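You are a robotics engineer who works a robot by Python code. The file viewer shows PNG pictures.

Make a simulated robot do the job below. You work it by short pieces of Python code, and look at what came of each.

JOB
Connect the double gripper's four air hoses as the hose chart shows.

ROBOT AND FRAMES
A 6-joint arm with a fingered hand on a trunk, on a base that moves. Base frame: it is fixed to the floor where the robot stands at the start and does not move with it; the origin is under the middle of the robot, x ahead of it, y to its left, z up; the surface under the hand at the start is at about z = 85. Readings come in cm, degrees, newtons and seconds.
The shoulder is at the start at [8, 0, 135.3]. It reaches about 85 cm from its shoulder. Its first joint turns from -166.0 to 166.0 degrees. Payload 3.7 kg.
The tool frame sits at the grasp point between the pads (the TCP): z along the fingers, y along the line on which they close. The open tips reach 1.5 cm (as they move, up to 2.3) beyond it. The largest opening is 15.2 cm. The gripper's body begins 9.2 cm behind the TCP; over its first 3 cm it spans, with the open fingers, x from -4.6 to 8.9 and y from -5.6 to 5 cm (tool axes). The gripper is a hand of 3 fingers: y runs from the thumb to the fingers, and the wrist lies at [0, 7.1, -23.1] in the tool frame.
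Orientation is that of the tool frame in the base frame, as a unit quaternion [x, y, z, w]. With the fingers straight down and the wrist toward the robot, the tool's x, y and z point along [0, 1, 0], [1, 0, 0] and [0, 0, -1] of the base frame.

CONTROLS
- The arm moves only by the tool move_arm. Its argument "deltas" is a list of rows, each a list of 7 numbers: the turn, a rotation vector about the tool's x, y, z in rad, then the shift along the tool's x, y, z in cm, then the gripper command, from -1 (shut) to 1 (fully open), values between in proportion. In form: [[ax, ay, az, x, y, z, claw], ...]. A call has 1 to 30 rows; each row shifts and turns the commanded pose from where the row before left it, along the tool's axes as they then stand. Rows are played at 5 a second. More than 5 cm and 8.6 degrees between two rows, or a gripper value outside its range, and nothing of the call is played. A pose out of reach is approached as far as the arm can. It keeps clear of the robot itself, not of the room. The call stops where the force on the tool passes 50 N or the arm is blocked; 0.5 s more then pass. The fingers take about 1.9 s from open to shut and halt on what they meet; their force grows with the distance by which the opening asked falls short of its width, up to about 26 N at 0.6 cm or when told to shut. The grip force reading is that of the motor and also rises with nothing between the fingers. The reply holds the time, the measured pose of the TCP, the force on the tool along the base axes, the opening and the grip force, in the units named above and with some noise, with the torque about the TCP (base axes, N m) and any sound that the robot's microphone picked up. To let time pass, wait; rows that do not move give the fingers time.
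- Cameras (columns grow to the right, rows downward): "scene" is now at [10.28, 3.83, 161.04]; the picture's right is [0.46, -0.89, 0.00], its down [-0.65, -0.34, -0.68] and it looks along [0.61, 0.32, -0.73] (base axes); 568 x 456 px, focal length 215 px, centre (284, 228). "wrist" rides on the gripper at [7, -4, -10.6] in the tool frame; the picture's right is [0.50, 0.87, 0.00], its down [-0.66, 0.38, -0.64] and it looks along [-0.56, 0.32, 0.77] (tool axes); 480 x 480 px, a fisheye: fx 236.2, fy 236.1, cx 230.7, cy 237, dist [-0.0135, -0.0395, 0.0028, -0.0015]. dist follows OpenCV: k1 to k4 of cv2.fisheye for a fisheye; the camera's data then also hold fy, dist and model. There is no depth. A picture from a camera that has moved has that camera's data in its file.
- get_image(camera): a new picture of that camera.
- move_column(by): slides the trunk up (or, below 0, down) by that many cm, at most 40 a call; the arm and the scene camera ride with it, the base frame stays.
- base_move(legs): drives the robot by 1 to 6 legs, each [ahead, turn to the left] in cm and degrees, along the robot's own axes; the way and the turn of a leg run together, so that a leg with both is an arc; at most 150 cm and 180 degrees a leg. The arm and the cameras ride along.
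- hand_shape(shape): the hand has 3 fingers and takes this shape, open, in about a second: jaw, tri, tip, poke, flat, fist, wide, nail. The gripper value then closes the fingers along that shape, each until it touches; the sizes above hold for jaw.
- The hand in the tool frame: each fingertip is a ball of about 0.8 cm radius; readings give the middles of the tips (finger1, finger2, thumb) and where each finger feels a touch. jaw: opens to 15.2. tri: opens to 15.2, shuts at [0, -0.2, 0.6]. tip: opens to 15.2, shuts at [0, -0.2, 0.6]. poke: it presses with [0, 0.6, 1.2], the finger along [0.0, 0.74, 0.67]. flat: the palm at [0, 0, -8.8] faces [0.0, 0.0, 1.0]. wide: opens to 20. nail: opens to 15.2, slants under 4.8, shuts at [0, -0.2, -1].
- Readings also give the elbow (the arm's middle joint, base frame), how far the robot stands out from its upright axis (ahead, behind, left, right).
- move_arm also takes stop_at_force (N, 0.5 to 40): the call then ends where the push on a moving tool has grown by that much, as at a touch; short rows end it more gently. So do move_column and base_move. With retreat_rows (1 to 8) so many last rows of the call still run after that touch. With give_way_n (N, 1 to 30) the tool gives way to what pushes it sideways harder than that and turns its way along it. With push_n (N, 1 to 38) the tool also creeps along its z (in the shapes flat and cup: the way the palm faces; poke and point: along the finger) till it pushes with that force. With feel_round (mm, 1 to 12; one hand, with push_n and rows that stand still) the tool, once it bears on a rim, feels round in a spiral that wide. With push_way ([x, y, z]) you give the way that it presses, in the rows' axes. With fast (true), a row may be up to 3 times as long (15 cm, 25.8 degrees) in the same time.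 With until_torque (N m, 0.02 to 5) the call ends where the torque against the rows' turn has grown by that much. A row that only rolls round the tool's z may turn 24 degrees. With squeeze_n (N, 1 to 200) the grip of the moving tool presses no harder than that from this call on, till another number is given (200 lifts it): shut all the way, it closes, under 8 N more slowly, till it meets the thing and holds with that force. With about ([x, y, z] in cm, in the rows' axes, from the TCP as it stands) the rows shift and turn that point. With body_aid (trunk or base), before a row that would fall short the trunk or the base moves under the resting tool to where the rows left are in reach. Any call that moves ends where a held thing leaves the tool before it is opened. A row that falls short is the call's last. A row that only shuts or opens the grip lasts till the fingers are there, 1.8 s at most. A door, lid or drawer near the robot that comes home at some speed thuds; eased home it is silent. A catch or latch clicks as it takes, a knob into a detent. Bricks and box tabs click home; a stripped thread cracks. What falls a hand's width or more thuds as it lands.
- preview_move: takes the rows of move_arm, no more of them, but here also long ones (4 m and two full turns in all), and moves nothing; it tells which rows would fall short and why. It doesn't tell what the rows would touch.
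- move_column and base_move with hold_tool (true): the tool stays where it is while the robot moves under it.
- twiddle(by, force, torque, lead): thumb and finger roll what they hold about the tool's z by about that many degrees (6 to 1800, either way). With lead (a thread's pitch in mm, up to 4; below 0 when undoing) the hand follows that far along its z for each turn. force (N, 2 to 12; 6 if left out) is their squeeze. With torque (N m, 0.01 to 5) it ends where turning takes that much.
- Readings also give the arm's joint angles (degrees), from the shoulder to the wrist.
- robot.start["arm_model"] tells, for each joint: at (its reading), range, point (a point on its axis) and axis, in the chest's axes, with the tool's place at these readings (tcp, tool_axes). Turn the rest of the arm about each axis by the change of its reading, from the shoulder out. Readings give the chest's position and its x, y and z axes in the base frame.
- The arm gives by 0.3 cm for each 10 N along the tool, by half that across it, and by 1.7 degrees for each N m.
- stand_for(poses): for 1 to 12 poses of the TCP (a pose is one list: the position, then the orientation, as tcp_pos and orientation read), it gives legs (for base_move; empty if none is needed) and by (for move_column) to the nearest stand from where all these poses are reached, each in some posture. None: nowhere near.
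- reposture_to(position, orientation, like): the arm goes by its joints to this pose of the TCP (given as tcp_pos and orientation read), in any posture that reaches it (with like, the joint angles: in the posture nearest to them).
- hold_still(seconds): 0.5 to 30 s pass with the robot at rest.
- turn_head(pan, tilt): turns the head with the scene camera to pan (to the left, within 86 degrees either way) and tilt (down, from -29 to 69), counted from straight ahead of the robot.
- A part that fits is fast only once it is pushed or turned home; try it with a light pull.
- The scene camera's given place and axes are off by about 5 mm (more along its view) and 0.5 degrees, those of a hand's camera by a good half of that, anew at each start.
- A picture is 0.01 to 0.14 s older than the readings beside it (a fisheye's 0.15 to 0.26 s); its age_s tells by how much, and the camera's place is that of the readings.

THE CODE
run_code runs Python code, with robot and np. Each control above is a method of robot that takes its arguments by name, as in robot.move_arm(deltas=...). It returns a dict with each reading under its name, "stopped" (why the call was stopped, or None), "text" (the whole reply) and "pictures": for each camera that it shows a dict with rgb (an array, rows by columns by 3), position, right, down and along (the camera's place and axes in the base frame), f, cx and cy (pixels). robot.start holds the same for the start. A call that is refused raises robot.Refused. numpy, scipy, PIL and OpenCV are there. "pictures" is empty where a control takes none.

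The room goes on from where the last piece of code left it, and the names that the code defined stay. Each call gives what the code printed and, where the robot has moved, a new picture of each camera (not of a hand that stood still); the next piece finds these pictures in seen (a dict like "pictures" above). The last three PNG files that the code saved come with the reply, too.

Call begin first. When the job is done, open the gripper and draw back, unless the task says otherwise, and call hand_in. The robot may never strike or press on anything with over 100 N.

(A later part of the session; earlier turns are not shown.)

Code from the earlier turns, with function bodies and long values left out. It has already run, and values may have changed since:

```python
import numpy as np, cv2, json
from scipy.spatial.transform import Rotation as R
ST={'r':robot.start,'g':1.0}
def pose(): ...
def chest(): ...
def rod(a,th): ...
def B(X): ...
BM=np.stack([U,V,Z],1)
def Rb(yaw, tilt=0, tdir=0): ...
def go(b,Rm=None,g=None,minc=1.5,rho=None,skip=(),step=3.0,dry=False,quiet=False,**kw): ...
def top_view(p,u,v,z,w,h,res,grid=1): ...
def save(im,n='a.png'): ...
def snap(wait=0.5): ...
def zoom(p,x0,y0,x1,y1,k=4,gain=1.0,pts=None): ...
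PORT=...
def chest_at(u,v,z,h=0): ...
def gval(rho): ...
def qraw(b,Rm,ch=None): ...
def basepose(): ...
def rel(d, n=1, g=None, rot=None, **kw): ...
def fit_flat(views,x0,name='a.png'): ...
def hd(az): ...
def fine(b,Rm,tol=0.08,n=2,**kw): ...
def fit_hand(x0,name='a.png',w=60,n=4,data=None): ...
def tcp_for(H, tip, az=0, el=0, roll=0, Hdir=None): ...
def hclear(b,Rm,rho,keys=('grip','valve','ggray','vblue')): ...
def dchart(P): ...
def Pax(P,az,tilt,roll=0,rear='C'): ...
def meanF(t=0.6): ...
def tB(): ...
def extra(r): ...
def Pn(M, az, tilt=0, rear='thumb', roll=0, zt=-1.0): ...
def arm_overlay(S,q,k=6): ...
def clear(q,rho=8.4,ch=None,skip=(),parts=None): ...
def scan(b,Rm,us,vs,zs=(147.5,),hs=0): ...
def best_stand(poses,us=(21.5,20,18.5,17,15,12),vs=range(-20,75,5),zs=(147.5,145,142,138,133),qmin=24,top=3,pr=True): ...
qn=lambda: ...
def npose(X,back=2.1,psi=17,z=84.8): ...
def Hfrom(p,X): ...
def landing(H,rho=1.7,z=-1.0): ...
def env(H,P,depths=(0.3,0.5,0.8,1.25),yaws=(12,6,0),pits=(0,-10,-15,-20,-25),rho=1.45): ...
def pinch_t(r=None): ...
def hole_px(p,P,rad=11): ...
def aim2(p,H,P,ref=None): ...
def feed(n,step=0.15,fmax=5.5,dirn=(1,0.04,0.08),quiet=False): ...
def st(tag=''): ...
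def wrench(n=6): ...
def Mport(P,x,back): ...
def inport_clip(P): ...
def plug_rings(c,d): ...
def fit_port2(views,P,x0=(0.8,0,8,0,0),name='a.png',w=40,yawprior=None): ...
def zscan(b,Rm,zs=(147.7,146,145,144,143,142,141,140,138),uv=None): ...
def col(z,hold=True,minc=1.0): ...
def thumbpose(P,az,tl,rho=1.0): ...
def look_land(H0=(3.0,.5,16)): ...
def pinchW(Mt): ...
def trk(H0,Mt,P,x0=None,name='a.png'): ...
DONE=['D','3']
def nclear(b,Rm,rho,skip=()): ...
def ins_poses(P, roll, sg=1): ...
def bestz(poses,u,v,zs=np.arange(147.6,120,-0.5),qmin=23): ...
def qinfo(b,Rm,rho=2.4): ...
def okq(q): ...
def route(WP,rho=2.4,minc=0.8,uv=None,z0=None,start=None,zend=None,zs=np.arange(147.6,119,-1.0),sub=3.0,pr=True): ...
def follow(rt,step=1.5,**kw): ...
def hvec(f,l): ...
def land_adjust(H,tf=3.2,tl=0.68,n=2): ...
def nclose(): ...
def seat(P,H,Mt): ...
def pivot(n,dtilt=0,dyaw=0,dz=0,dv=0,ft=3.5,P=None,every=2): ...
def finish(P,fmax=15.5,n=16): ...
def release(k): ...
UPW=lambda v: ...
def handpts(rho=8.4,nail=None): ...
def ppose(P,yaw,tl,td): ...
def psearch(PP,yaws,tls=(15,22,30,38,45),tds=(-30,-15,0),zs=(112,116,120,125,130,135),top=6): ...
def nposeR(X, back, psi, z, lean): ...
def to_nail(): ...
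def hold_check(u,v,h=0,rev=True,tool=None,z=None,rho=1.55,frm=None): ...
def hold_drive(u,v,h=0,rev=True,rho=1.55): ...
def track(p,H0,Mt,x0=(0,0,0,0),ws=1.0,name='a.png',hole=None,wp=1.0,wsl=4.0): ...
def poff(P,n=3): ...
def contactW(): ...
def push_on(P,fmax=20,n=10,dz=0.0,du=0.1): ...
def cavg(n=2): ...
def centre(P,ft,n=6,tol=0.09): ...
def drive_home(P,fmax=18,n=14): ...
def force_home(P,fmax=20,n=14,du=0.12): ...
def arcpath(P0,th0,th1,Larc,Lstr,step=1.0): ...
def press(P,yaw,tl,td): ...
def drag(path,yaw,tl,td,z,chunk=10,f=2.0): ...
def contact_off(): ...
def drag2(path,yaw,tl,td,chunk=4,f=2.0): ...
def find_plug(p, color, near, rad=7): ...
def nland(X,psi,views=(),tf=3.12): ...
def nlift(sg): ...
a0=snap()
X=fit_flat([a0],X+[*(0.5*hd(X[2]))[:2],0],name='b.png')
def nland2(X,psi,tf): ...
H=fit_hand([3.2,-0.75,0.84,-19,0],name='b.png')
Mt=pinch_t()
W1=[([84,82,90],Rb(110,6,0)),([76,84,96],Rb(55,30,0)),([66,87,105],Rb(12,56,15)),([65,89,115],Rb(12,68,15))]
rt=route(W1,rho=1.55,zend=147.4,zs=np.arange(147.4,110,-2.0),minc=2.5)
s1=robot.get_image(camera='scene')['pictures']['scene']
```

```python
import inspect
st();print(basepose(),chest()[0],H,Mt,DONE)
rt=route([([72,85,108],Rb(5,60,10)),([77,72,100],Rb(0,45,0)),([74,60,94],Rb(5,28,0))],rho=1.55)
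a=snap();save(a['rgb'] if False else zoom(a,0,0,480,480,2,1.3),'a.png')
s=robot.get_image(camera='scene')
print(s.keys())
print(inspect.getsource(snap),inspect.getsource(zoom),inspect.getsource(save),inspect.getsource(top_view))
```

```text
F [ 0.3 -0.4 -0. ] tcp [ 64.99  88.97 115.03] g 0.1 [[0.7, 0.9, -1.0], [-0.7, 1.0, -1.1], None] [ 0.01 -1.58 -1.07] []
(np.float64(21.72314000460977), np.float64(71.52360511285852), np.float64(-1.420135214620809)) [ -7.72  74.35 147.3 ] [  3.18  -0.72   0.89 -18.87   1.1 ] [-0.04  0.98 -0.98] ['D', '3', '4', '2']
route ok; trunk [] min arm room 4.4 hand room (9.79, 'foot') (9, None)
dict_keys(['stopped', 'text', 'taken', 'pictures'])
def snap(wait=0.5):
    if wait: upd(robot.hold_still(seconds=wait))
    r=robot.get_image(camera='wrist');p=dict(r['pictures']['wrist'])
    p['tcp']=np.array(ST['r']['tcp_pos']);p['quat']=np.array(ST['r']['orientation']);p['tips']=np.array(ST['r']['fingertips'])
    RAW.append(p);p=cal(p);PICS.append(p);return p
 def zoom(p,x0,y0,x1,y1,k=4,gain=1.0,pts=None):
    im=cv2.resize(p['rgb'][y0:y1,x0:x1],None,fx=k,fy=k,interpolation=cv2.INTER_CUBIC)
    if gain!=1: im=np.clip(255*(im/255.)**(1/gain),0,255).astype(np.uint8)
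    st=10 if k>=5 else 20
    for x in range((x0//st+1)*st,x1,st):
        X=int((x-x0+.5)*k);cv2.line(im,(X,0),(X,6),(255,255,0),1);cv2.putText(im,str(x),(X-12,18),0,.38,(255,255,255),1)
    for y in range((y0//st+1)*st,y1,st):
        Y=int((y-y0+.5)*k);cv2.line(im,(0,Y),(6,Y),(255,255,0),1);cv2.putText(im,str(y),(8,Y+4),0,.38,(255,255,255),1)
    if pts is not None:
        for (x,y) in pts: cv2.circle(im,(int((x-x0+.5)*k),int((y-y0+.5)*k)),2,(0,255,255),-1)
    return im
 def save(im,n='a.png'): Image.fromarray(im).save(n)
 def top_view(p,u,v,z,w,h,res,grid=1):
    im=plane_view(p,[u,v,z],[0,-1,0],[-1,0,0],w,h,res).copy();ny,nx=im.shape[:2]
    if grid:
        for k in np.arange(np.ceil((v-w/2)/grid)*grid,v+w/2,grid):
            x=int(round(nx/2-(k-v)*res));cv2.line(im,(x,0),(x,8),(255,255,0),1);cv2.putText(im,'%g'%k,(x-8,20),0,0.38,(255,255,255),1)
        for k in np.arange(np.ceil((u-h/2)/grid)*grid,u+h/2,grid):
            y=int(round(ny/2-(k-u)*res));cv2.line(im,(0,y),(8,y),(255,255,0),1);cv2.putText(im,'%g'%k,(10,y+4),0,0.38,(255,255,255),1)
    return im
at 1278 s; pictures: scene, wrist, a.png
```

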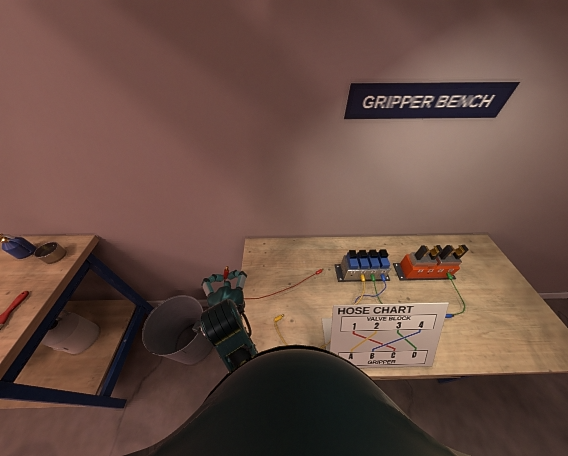

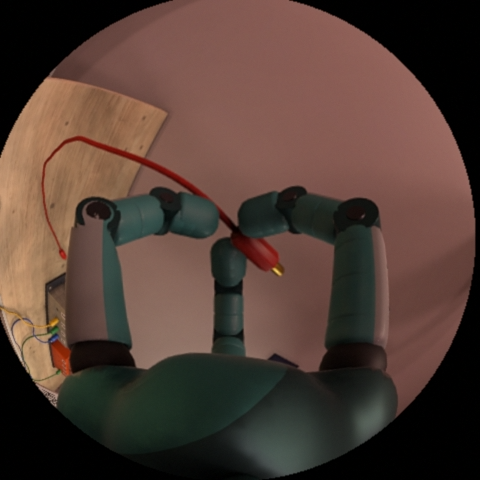

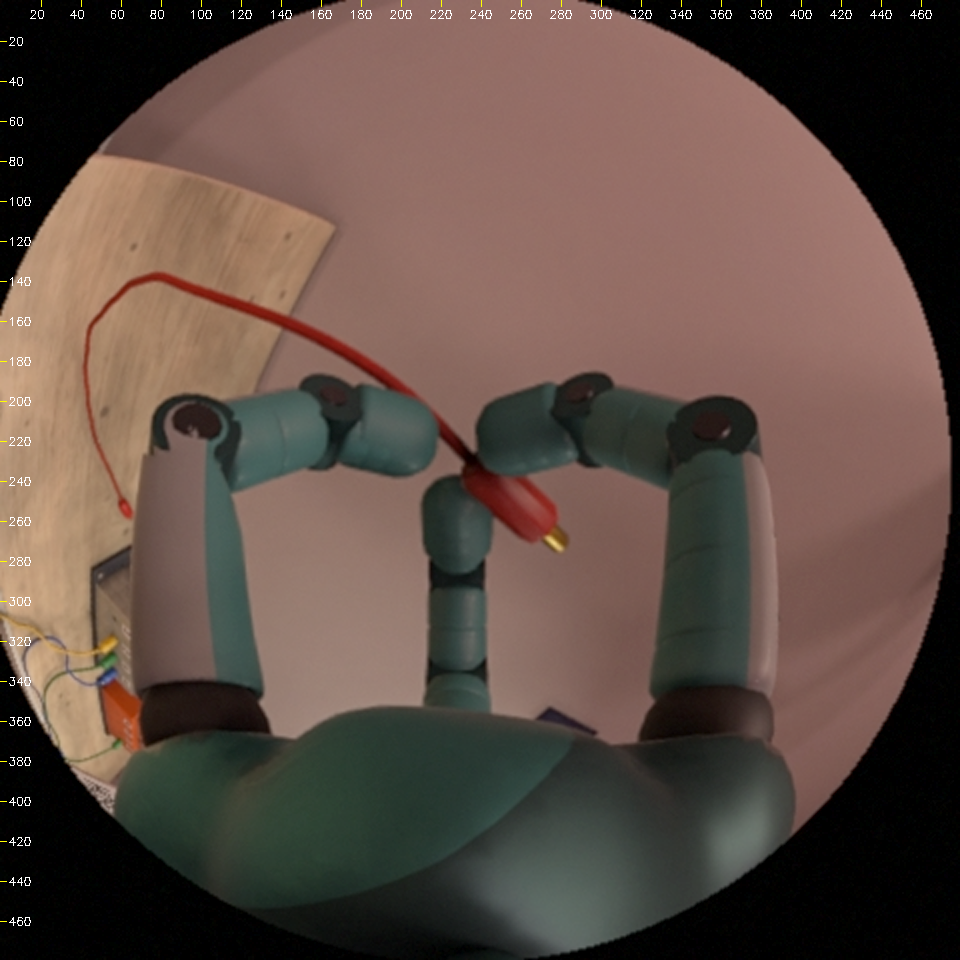

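```python
follow(rt);st()
a=snap();save(zoom(a,0,0,480,480,2,1.3),'a.png')
ok,legs=hold_check(20.4,43);print(ok,legs)
```

```text
at [74.03 60.23 94.11] [13.5, 19.0, 0.0, 82.0, -6.5, -111.0, -20.9] chest 147.3 [array([ 0.7 ,  0.96, -1.06]), array([-0.68,  1.02, -1.03]), None]
 F [ 0.1 -0.   0.1] tcp [74.01 60.27 94.11] g 0.0 [[0.6, 0.9, -1.0], [-0.7, 1.0, -1.0], None] [ 0.04 -1.51 -1.  ] []
[(81, -110, 4.4), (78, -109, 4.4), (70, -105, 4.4), (59, -100, 4.4), (43, -93, 4.4), (43, -93, 4.4), (53, -99, 4.4), (57, -102, 4.4), (56, -102, 4.4), (50, -99, 4.4), (50, -99, 4.4), (62, -105, 4.4), (69, -108, 4.4), (72, -109, 4.2), (70, -108, 4.2)]
True [[0, 88.75230544234347], [-28.54144339201892, 0], [0, -87.33217022772266]]
at 1286 s; pictures: scene, wrist, a.png
```

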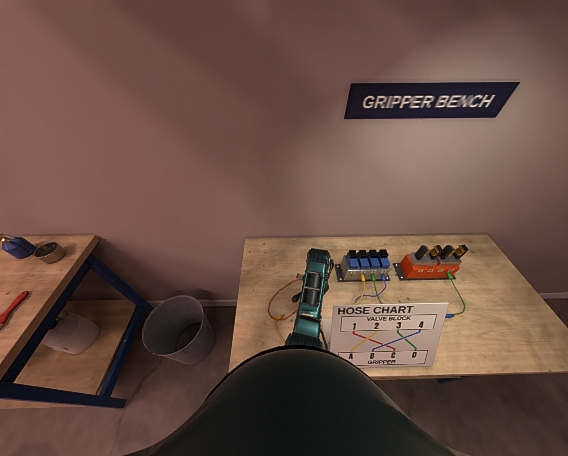

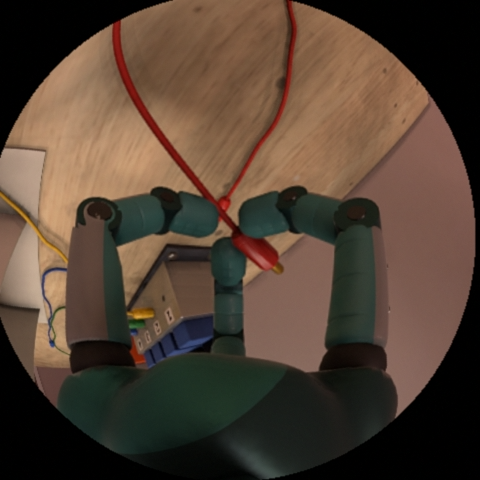

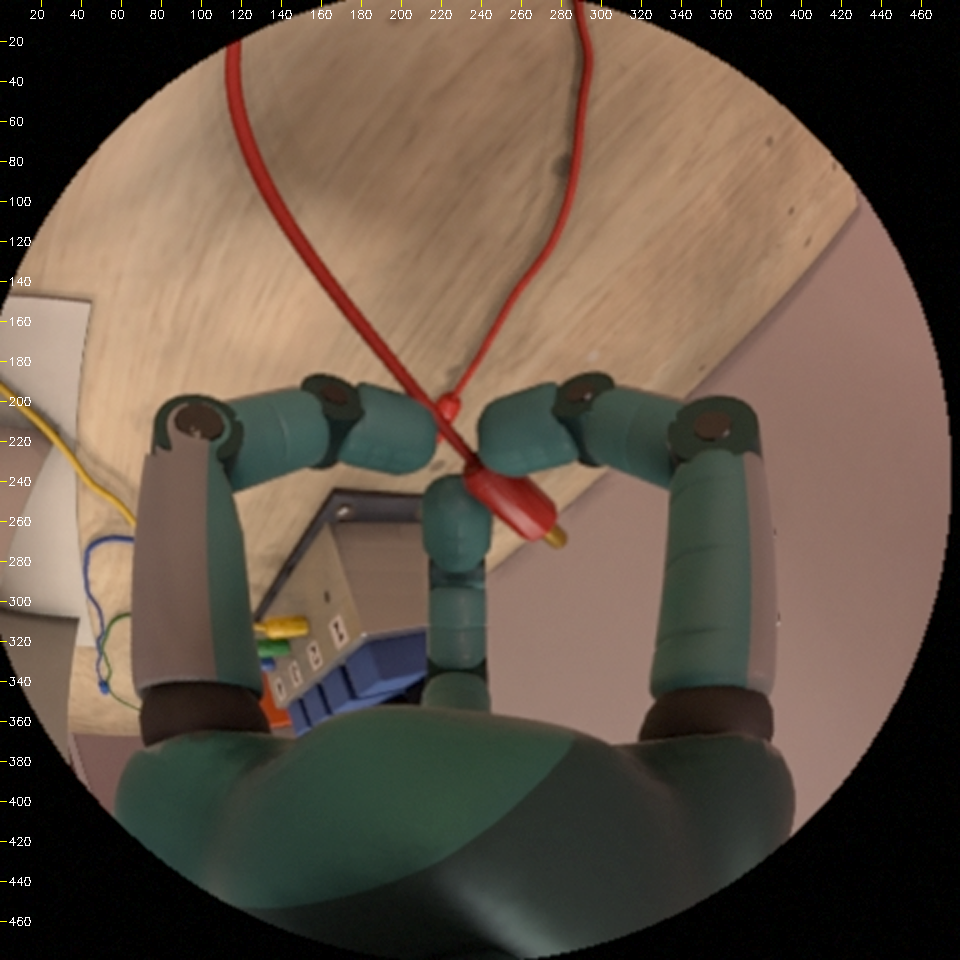

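```python
hold_drive(20.4,43)
ST['roll']=-12;ST['P']=P=np.array(PORT['1'],float);print(P)
u,v,h=basepose()
bz=bestz(ins_poses(P,-12,-1),u,v,qmin=28);print(bz)
b,Rm=tcp_for(H,P+[-1.8,0,0],roll=-12,Hdir=(-11,-14));print(b,hclear(b,Rm,1.55),nclear(b,Rm,1.55))
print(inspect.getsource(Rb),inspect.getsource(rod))
rt=route([([73.8,52,92.5],Rb(5,21,0)),([73.7,b[1]+1,92],BM@rod(np.array([1.,0,0]),np.radians(-8))@BM.T@Rb(8,18,0)),(b,Rm)],rho=1.55,zend=bz[0])
```

```text
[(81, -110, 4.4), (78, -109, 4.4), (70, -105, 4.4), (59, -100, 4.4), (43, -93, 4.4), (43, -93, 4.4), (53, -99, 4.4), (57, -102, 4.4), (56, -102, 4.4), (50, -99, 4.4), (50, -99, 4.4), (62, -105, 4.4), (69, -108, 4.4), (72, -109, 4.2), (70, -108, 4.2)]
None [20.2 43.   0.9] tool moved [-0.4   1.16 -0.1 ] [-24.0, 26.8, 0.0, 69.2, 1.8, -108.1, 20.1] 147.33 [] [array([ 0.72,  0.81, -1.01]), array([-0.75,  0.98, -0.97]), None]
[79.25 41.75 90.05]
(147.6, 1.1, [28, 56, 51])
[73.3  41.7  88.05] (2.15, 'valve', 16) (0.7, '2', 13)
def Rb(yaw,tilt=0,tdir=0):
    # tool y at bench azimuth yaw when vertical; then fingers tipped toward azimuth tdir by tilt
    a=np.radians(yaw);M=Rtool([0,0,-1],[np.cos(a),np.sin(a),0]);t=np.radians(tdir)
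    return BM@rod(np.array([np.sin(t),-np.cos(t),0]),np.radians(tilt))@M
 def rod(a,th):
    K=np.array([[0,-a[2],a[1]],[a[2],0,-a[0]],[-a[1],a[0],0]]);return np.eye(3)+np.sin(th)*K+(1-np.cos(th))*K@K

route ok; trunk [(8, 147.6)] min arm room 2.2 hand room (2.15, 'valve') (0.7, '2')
at 1321 s; pictures: scene, wrist
```

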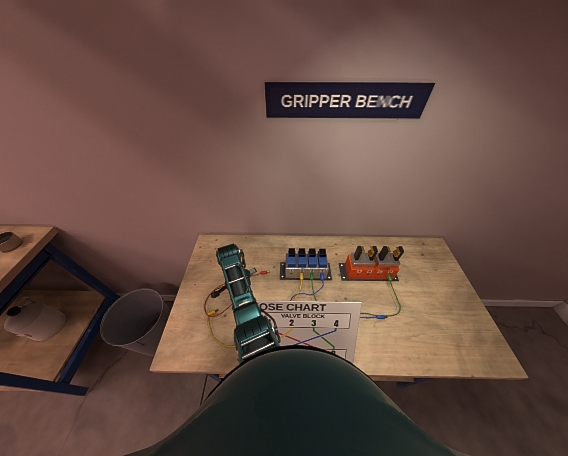

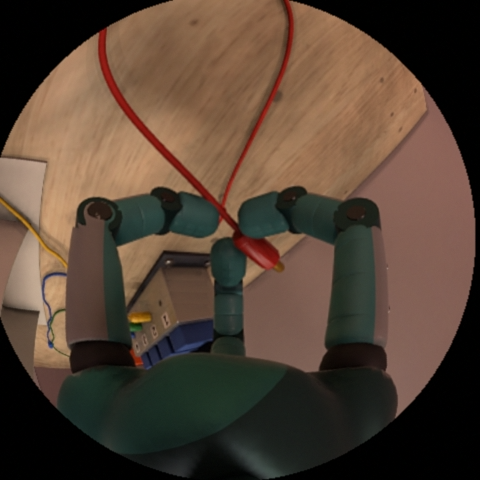

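```python
follow(rt,stop_at_force=4);st()
a=snap();H1=track(a,H,Mt,hole=P[None] if False else P)
```

```text
column 147.33 clear 2.8 None [73.69 42.75 92.04] [-3.9, 27.8, 0.0, 63.4, -11.3, -113.9, -3.2]
at [73.36 41.67 87.88] [-3.8, 33.4, 0.0, 42.6, -13.7, -102.7, -3.3] chest 147.86 [array([ 0.74,  0.92, -1.01]), array([-0.68,  0.99, -1.05]), None]
 F [-0.   0.1 -0.6] tcp [73.31 41.68 87.9 ] g 0.0 [[0.7, 0.9, -1.0], [-0.6, 1.0, -1.0], None] [-0.09 -1.61 -0.97] []
dyaw, dpitch, slide, rise [ 2.3  -3.86  0.14 -0.04] H [  3.35  -0.68   0.69 -16.57  -2.76]
at 1333 s; pictures: scene, wrist, a.png
```

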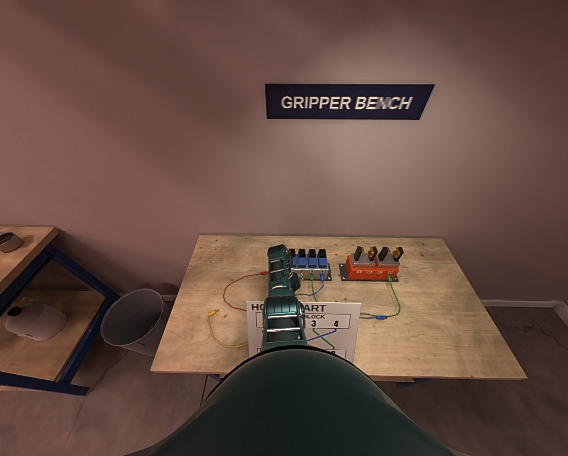

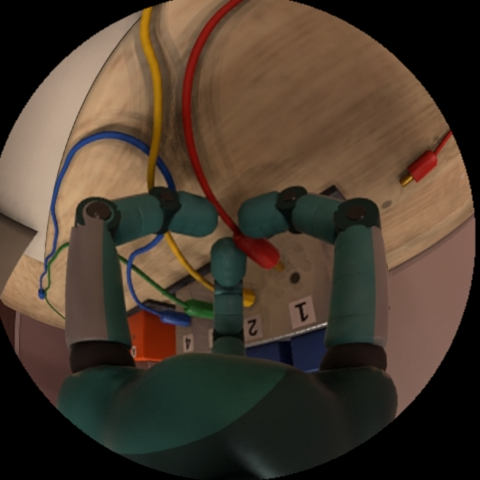

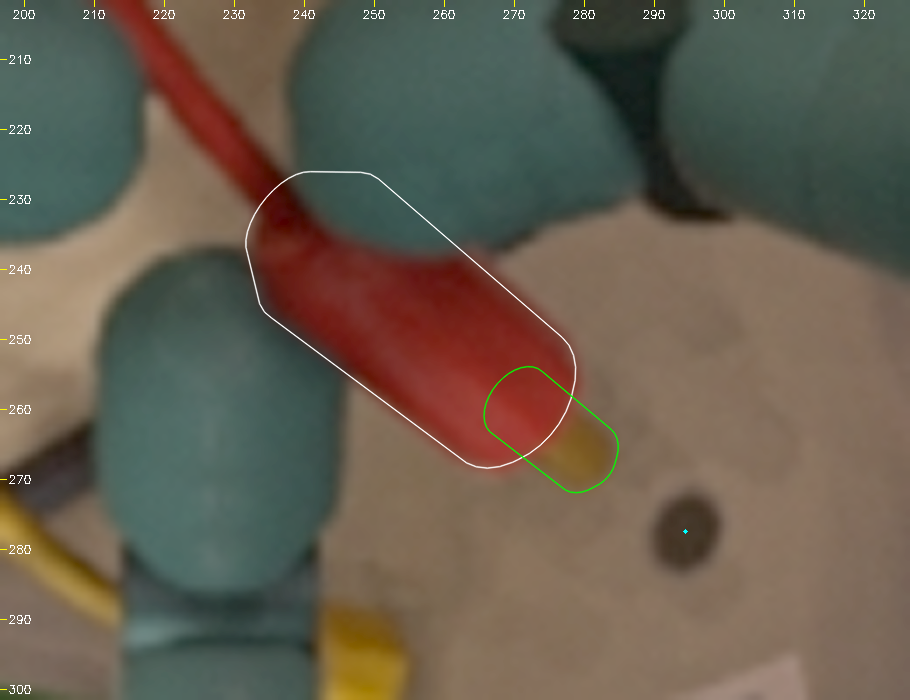

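```python
H=H1.copy()
seat(P,H,Mt)
print(poff(P))
```

```text
dyaw, dpitch, slide, rise [-0.44 -2.55  0.07 -0.03] H [  3.4   -0.71   0.54 -17.01  -5.31]
tip [77.67 41.8  89.61] dir [-4.28  9.65] hole [79.25 41.76 90.07] (array([294.53, 277.7 ]), np.int64(88)) offset [ 1.58 -0.04  0.47]
dyaw, dpitch, slide, rise [-0.6  -0.4   0.04 -0.02] H [  3.38  -0.71   0.66 -17.17  -3.16]
tip [78.63 41.63 90.22] dir [-4.09 11.76] hole [79.25 41.79 90.04] (array([287.74, 266.69]), np.int64(89)) offset [ 0.62  0.16 -0.19]
dyaw, dpitch, slide, rise [-0.41 -0.18  0.05 -0.06] H [  3.39  -0.71   0.62 -16.98  -2.94]
tip [78.54 41.96 90.04] dir [-3.94 11.89] hole [79.25 41.79 90.  ] (array([285.09, 270.47]), np.int64(81)) offset [ 0.71 -0.17 -0.04]
dyaw, dpitch, slide, rise [-0.09 -1.25  0.05 -0.03] H [  3.39  -0.69   0.61 -16.66  -4.01]
tip [78.62 41.79 90.05] dir [-3.72 10.86] hole [79.25 41.84 90.08] (array([287.48, 269.25]), np.int64(89)) offset [0.63 0.06 0.03]
 F [-0.7 -0.2 -0. ] tcp [74.51 41.63 88.36] g 0.1 [[0.7, 0.9, -1.0], [-0.7, 1.0, -1.0], None] [-0.09 -1.61 -0.97] []
0.15 F [-0.2  0.1  0. ] M [ 0.01 -0.01  0.  ] u 74.62 [[0.7, 0.8, -1.0], [-0.6, 1.0, -1.0], None] []
0.30 F [-0.2  0.2 -0.4] M [0.02 0.02 0.  ] u 74.91 [[0.7, 0.9, -1.0], [-0.8, 1.0, -1.0], None] []
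0.45 F [-0.6 -0.5  0. ] M [ 0.01 -0.    0.02] u 74.86 [[0.7, 0.8, -1.1], [-0.7, 1.0, -1.0], None] []
0.60 F [-2.3 -0.1 -0.5] M [ 0.01 -0.02  0.01] u 75.10 [[0.6, 1.0, -1.0], [-0.7, 1.0, -1.1], None] []
0.75 F [-4.4  0.4 -0.6] M [-0.02 -0.03 -0.01] u 75.15 [[0.7, 0.9, -1.0], [-0.7, 1.0, -1.0], None] []
force
   in hand yaw -18.9 pitch 0.5 slide 0.03 rise -0.19 | depth 0.28 dv 0.01 dz 0.08 | plug yaw -5.3 pitch 15.4 | room 0.30
[-3.4   0.35 -0.68]
at 1347 s; pictures: scene, wrist, a.png
```

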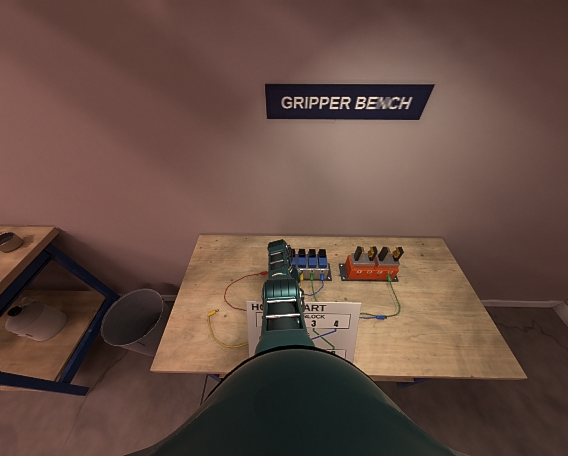

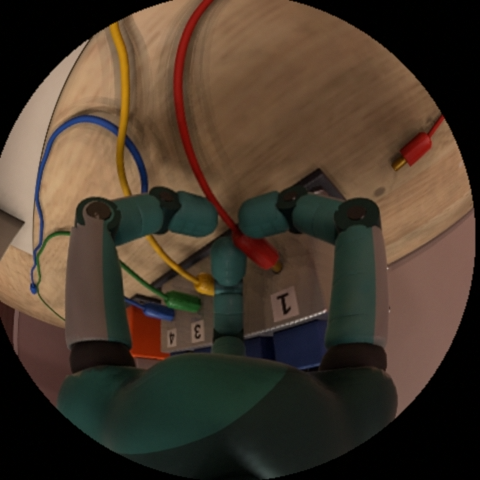

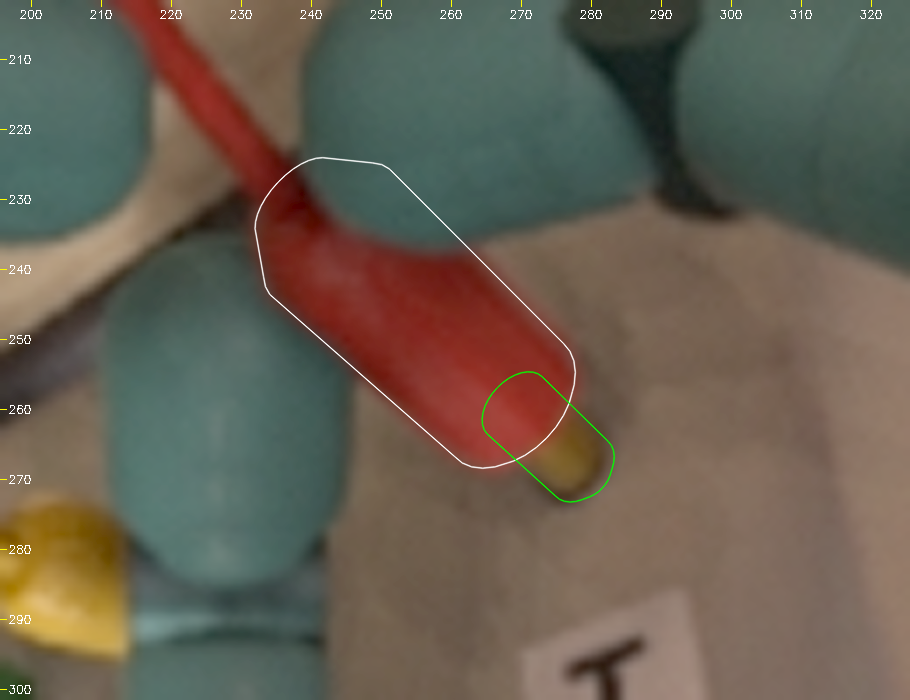

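```python
pivot(5,dv=-0.06,dz=0.125)
print(poff(P), cavg()[1]-P)
```

```text
0[] F [-3.8  0.4 -0.7] tcp [75.18 41.74 88.52] g 0.1 [[0.7, 0.9, -0.9], [-0.8, 1.0, -1.0], None] [-0.09 -1.61 -0.97] []
1[] F [-3.1  0.1 -0.7] tcp [75.13 41.67 88.61] g 0.0 [[0.8, 0.9, -1.0], [-0.7, 1.0, -1.0], None] [-0.09 -1.61 -0.97] []
   in hand yaw -15.7 pitch -4.4 slide -0.04 rise -0.10 | depth 0.28 dv 0.12 dz 0.14 | plug yaw -2.8 pitch 10.4 | room 0.37
2[] F [-2.6  0.8 -0.5] tcp [75.1  41.53 88.8 ] g 0.1 [[0.7, 0.9, -0.9], [-0.7, 1.0, -1.1], None] [-0.09 -1.61 -0.97] []
3[] F [-3.8  0.7 -0.6] tcp [75.11 41.57 89.07] g 0.0 [[0.8, 0.9, -0.9], [-0.8, 1.0, -1.0], None] [-0.09 -1.61 -0.97] []
   in hand yaw -12.5 pitch -7.9 slide -0.06 rise -0.15 | depth 0.28 dv 0.12 dz 0.18 | plug yaw -0.2 pitch 6.5 | room 0.56
4[] F [-2.8  0.7 -0.4] tcp [75.1  41.59 89.12] g 0.1 [[0.7, 0.9, -0.9], [-0.7, 0.9, -0.9], None] [ 0.05 -1.44 -0.97] []
   in hand yaw -12.6 pitch -8.7 slide -0.06 rise -0.15 | depth 0.27 dv 0.13 dz 0.19 | plug yaw -0.4 pitch 5.7 | room 0.59
[-3.4, 38.9, 0.0, 34.2, -13.8, -99.9, -3.0] (4.3, 'chart', 'fore') neighbour (0.65, '2', 13)
[-3.45  0.18  0.22] [-3.54  0.24  0.15]
at 1356 s; pictures: scene, wrist, a.png
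```

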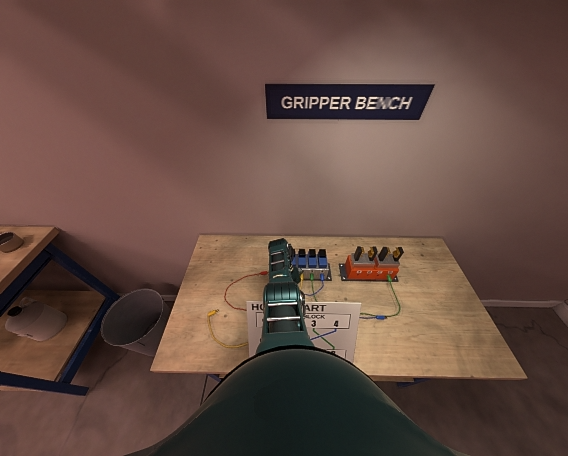

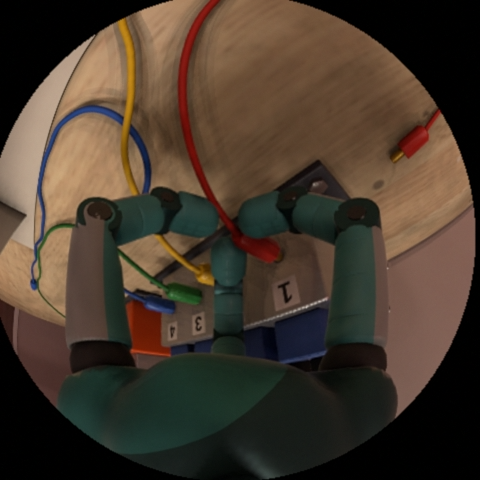

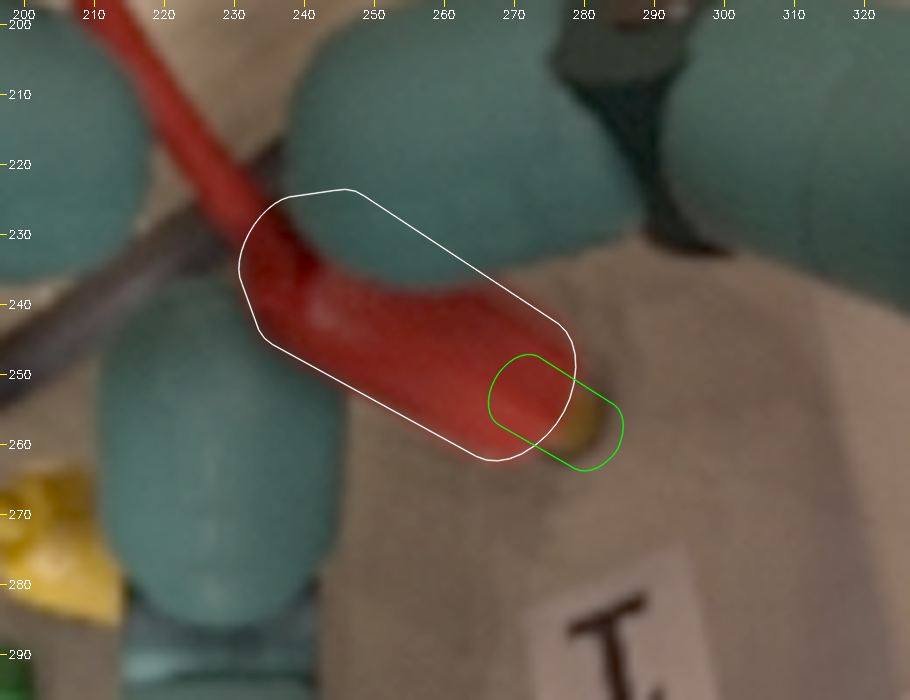

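```python
pivot(3,dtilt=2.5,dv=-0.06,dz=-0.08)
print(poff(P), cavg()[1]-P)
```

```text
0[] F [-2.6  0.7 -0.7] tcp [75.21 41.36 88.83] g 0.2 [[0.7, 0.9, -0.9], [-0.6, 0.9, -0.9], None] [ 0.05 -1.44 -0.97] []
1[] F [-3.6  1.1 -1.2] tcp [75.35 41.37 88.72] g 0.1 [[0.7, 0.9, -0.8], [-0.6, 1.0, -1.0], None] [-0.03 -1.53 -1.03] []
   in hand yaw -10.9 pitch -11.9 slide -0.03 rise -0.19 | depth 0.43 dv 0.17 dz 0.04 | plug yaw 1.9 pitch 7.1 | room 0.68
2[] F [-3.   0.8 -0.5] tcp [75.53 41.24 88.82] g 0.1 [[0.7, 0.9, -0.9], [-0.7, 0.9, -1.0], None] [-0.03 -1.53 -1.03] []
   in hand yaw -10.7 pitch -13.2 slide -0.03 rise -0.16 | depth 0.44 dv 0.07 dz 0.14 | plug yaw 2.4 pitch 7.8 | room 0.64
[-3.3, 30.2, 0.0, 50.0, -15.0, -99.7, -4.6] (1.7, 'chart', 'fore') neighbour (0.4, '2', 13)
[-3.18 -0.14 -0.01] [-3.26 -0.12 -0.07]
at 1362 s; pictures: scene, wrist, a.png
```

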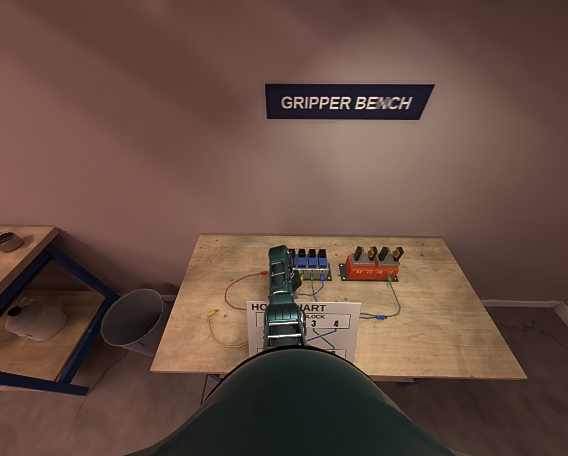

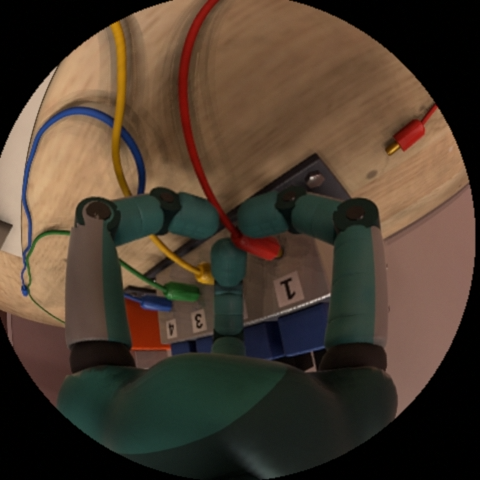

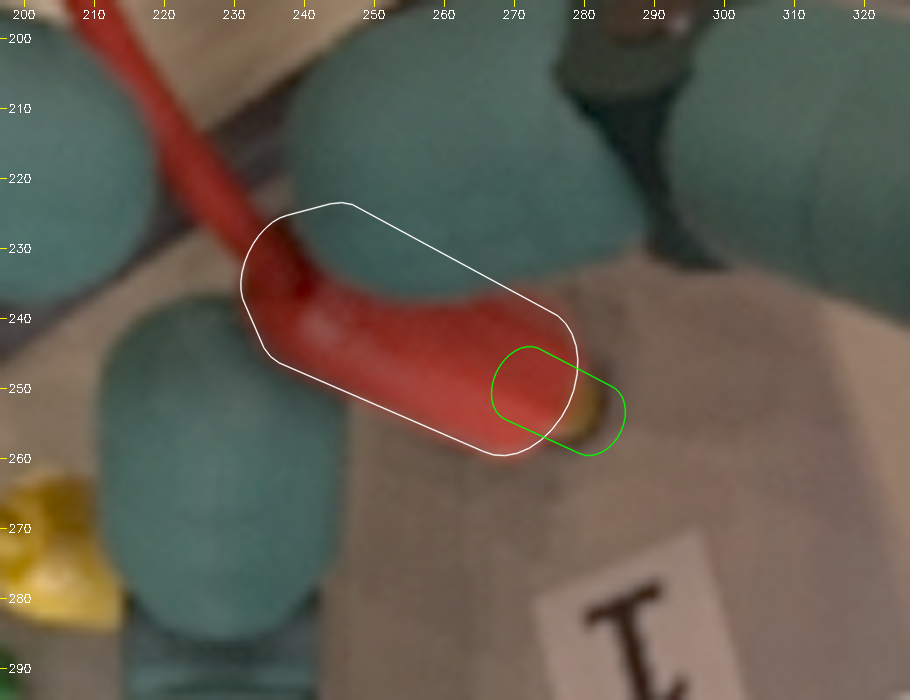

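```python
def try_piv(dy,dt=0,du=0):
    p,Rc=pose();Rr=rod(np.array([1.,0,0]),np.radians(ST['roll']));w=Rr@np.array([0,-dt,dy]);Rn=BM@R.from_rotvec(np.radians(w)).as_matrix()@BM.T@Rc.as_matrix()
    pin=p+Rc.apply(Mt);b=B(pin-Rn@Mt)+[du,0,0]
    q=qraw(b,Rn,chest()) if False else qraw(b,Rn,chest_at(*basepose()[:2],chest()[0][2],basepose()[2]))
    return hclear(b,Rn,1.4),nclear(b,Rn,1.4),clear(q,1.55,chest_at(*basepose()[:2],chest()[0][2],basepose()[2]),parts=('fore',))[0],np.round(q,0)
for dy in (-7,-5,-3,0,3,5): print(dy,try_piv(dy))
```

```text
-7 ((1.22, 'valve', 15), (0.37, '2', 13), (1.9, 'chart', 'fore'), array([  -4.,   31.,    0.,   49.,  -13., -100.,    3.]))
-5 ((1.07, 'valve', 15), (0.39, '2', 13), (1.9, 'chart', 'fore'), array([  -4.,   31.,    0.,   49.,  -13., -100.,    1.]))
-3 ((0.92, 'valve', 15), (0.41, '2', 13), (1.8, 'chart', 'fore'), array([  -3.,   31.,    0.,   49.,  -14., -100.,   -2.]))
0 ((0.7, 'valve', 15), (0.44, '2', 13), (1.8, 'chart', 'fore'), array([  -3.,   31.,    0.,   50.,  -15., -100.,   -5.]))
3 ((0.49, 'valve', 15), (0.48, '2', 13), (1.8, 'chart', 'fore'), array([  -3.,   31.,    0.,   50.,  -16., -100.,   -8.]))
5 ((0.34, 'valve', 15), (0.51, '2', 13), (1.8, 'chart', 'fore'), array([ -3.,  31.,   0.,  50., -17., -99., -10.]))
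at 1362 s; pictures: none, as the robot has not moved
```

```python
pivot(4,dyaw=-1.6,dv=0.02,dz=-0.01)
print(poff(P), cavg()[1]-P)
```

```text
0[] F [-4.   1.2 -0.6] tcp [75.55 41.28 88.79] g 0.1 [[0.7, 1.0, -0.9], [-0.6, 0.9, -1.0], None] [-0.03 -1.53 -1.03] []
1[] F [-3.1  0.9 -0.2] tcp [75.39 41.35 88.62] g 0.0 [[0.6, 1.0, -0.9], [-0.6, 0.9, -1.0], None] [-0.03 -1.53 -1.03] []
   in hand yaw -7.5 pitch -12.5 slide -0.03 rise -0.18 | depth 0.46 dv 0.10 dz 0.08 | plug yaw 2.6 pitch 8.6 | room 1.02
2[] F [-4.   1.  -0.6] tcp [75.41 41.49 88.66] g 0.1 [[0.7, 0.9, -0.8], [-0.7, 0.9, -0.9], None] [-0.03 -1.53 -1.03] []
3[] F [-3.   1.  -0.4] tcp [75.39 41.51 88.66] g 0.0 [[0.8, 0.9, -0.9], [-0.6, 0.8, -1.0], None] [-0.03 -1.53 -1.03] []
   in hand yaw -4.7 pitch -13.1 slide -0.03 rise -0.19 | depth 0.45 dv 0.19 dz 0.14 | plug yaw 2.1 pitch 8.5 | room 1.28
[-3.9, 30.2, 0.0, 49.8, -13.1, -99.5, 2.3] (1.5, 'chart', 'fore') neighbour (0.41, '2', 13)
[-3.31  0.07 -0.15] [-3.42  0.11 -0.25]
at 1369 s; pictures: scene, wrist, a.png
```

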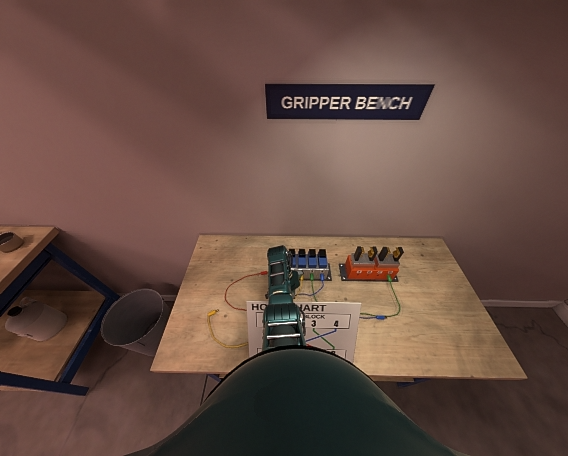

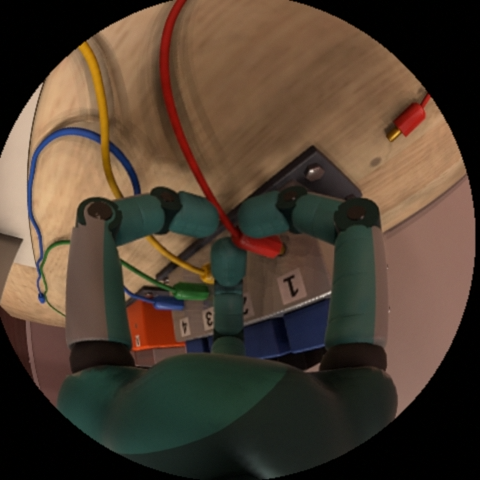

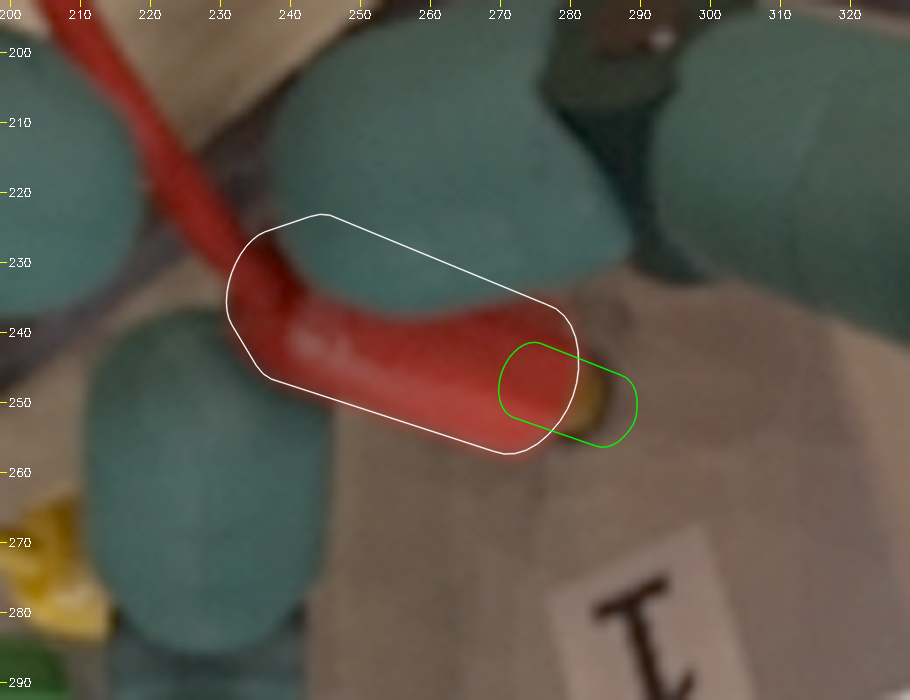

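```python
rel([0,0,0],4,g=gval(1.15),squeeze_n=12);st('tight')
ok=force_home(P,fmax=16)
ST['trk']=trk(H,Mt,P)
```

```text
tight F [-3.8  1.9  0.4] tcp [75.38 41.51 88.7 ] g 0.1 [[0.6, 0.9, -0.7], [-0.5, 0.8, -0.8], None] [-0.07 -1.38 -0.83] []
f 0 F [-4.3  1.1 -0.8] contact [-3.35 -0.03 -0.56] []
f 1 F [-6.1  0.3 -0.2] contact [-3.3  -0.05 -0.54] []
f 2 F [-7.5  0.1 -0.1] contact [-3.29 -0.03 -0.55] []
f 3 F [-8.1  0.3 -0.7] contact [-3.18 -0.06 -0.53] []
f 4 F [-10.5  -0.3   0.8] contact [-3.23 -0.06 -0.62] []
f 5 F [-12.2  -0.1   0. ] contact [-3.24 -0.05 -0.61] []
f 6 F [-13.5  -0.2  -0.2] contact [-3.13  0.14 -0.63] []
f 7 F [-15.2  -0.    0.3] contact [-3.13  0.13 -0.67] []
f 8 F [-16.6   1.2   0.3] contact [-3.13  0.14 -0.66] []
   in hand yaw -6.8 pitch -8.0 slide -0.12 rise -0.01 | depth 0.53 dv 0.24 dz 0.23 | plug yaw 1.3 pitch 13.3 | room 0.90
at 1387 s; pictures: scene, wrist, a.png
```

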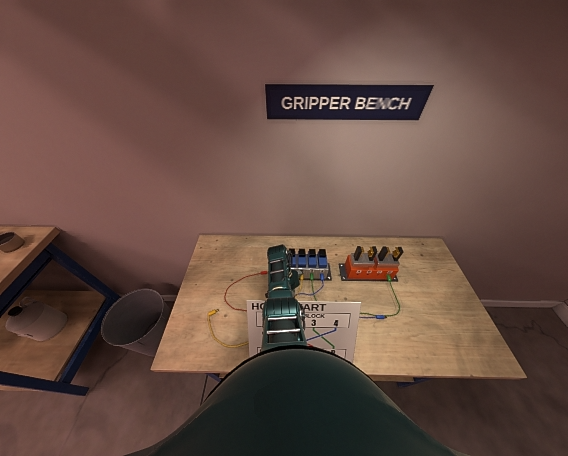

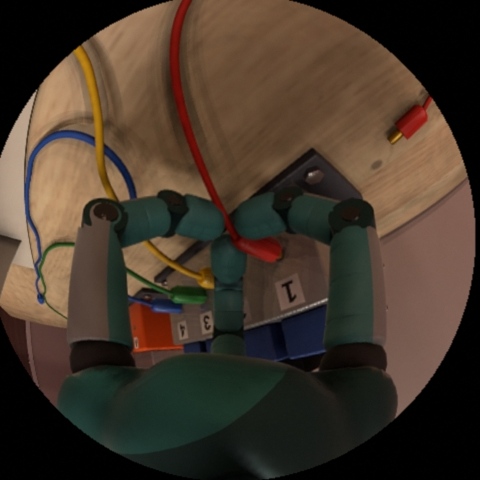

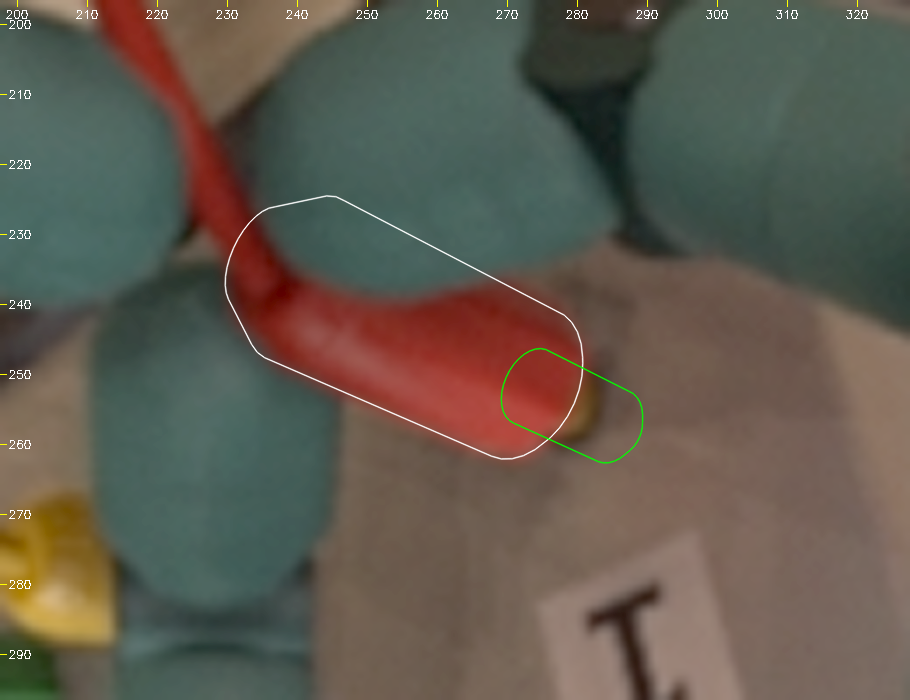

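```python
rel([-0.25,0,0],2);st('eased')
ok=centre(P+[0,0,-0.15],7,n=8)
ST['trk']=trk(H,Mt,P)
```

```text
eased F [-14.    1.7  -0.7] tcp [75.69 41.61 88.46] g 0.2 [[0.6, 0.9, -0.6], [-0.6, 0.7, -0.8], None] [ 0.   -1.16 -1.  ] []
c 0 F [-10.2   1.5  -1.4] contact [-3.22  0.02 -0.4 ] []
c 1 F [-8.6  1.5 -2.5] contact [-3.2  -0.05 -0.25] []
c 2 F [-6.3  1.7 -2.2] contact [-3.08 -0.04 -0.2 ] []
c 3 F [-6.2  0.7 -3.2] contact [-2.99 -0.07 -0.11] []
c 4 F [-6.6  0.3 -3.3] contact [-2.99  0.11 -0.07] []
c 5 F [-7.1  0.6 -3. ] contact [-3.13 -0.03 -0.01] []
   in hand yaw 0.6 pitch -15.4 slide -0.18 rise -0.09 | depth 0.53 dv 0.47 dz 0.26 | plug yaw 6.6 pitch 4.7 | room 1.08
at 1398 s; pictures: scene, wrist, a.png
```

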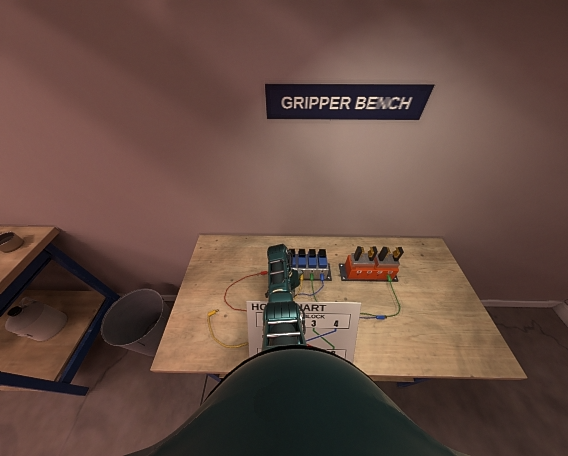

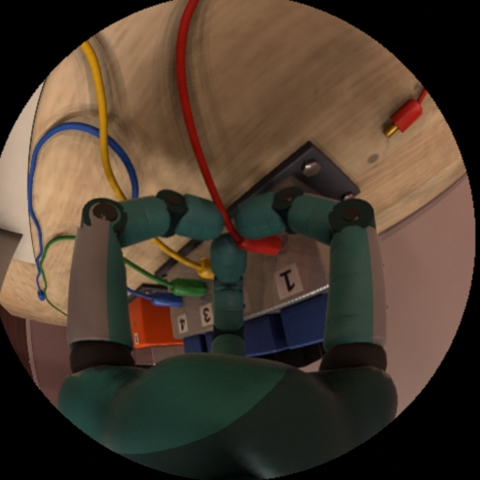

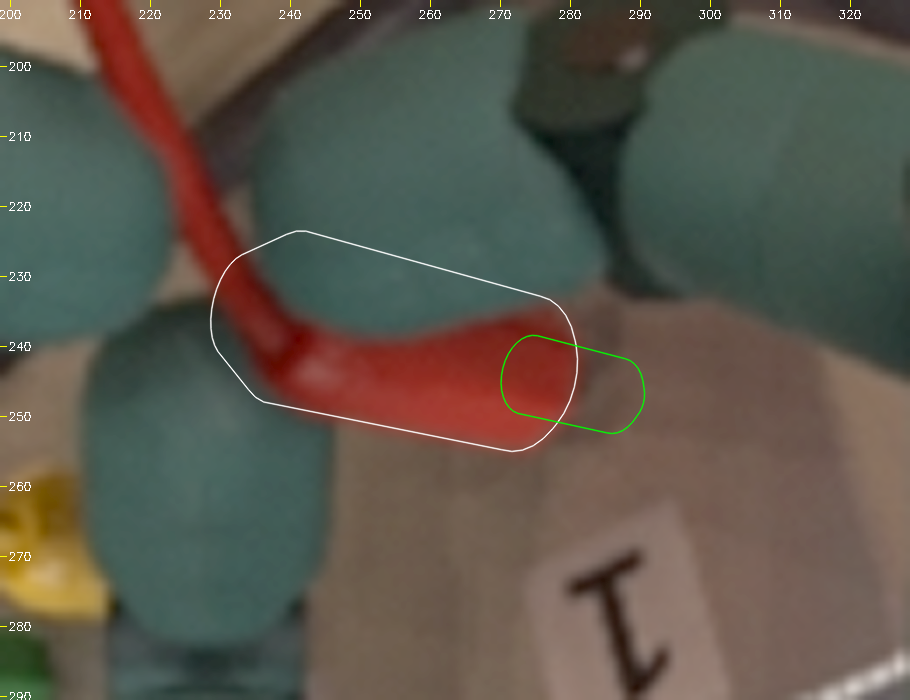

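```python
def blend_home(P,fmax=17,n=12,du=0.13,zt=-0.2):
    F,c,e=cavg()
    for i in range(n):
        o=c-P-[0,0,zt]
        d=np.array([du,*np.clip(0.015*F[1:]-0.45*o[1:],-0.1,0.1)])
        r=rel(d,1);e=extra(r);F,c,e2=cavg();e+=e2;print('b',i,'F',np.round(F,1),'contact',None if c is None else np.round(c-P,2),e)
        if any('snap' in x for x in e): print('SNAP');return True
        if c is None or -F[0]>fmax or np.hypot(F[1],F[2])>6 or e or hclear(B(pose()[0]),pose()[1].as_matrix(),1.4)[0]<-0.1: break
    return False
ok=blend_home(P)
ST['trk']=trk(H,Mt,P)
```

```text
b 0 F [-8.   0.4 -2.2] contact [-3.06  0.08 -0.11] []
b 1 F [-9.7  0.5 -1.8] contact [-3.09 -0.1  -0.31] []
b 2 F [-11.4   0.3  -1.9] contact [-2.98  0.07 -0.25] []
b 3 F [-12.9  -0.1  -2. ] contact [-2.94  0.08 -0.26] []
b 4 F [-9.8 -0.3 -1.8] contact [-2.56  0.07 -0.3 ] ['heard: snap']
SNAP
   in hand yaw -1.3 pitch -14.7 slide -0.17 rise -0.06 | depth 1.03 dv 0.41 dz 0.25 | plug yaw 4.9 pitch 5.9 | room 0.43
at 1407 s; pictures: scene, wrist, a.png
```

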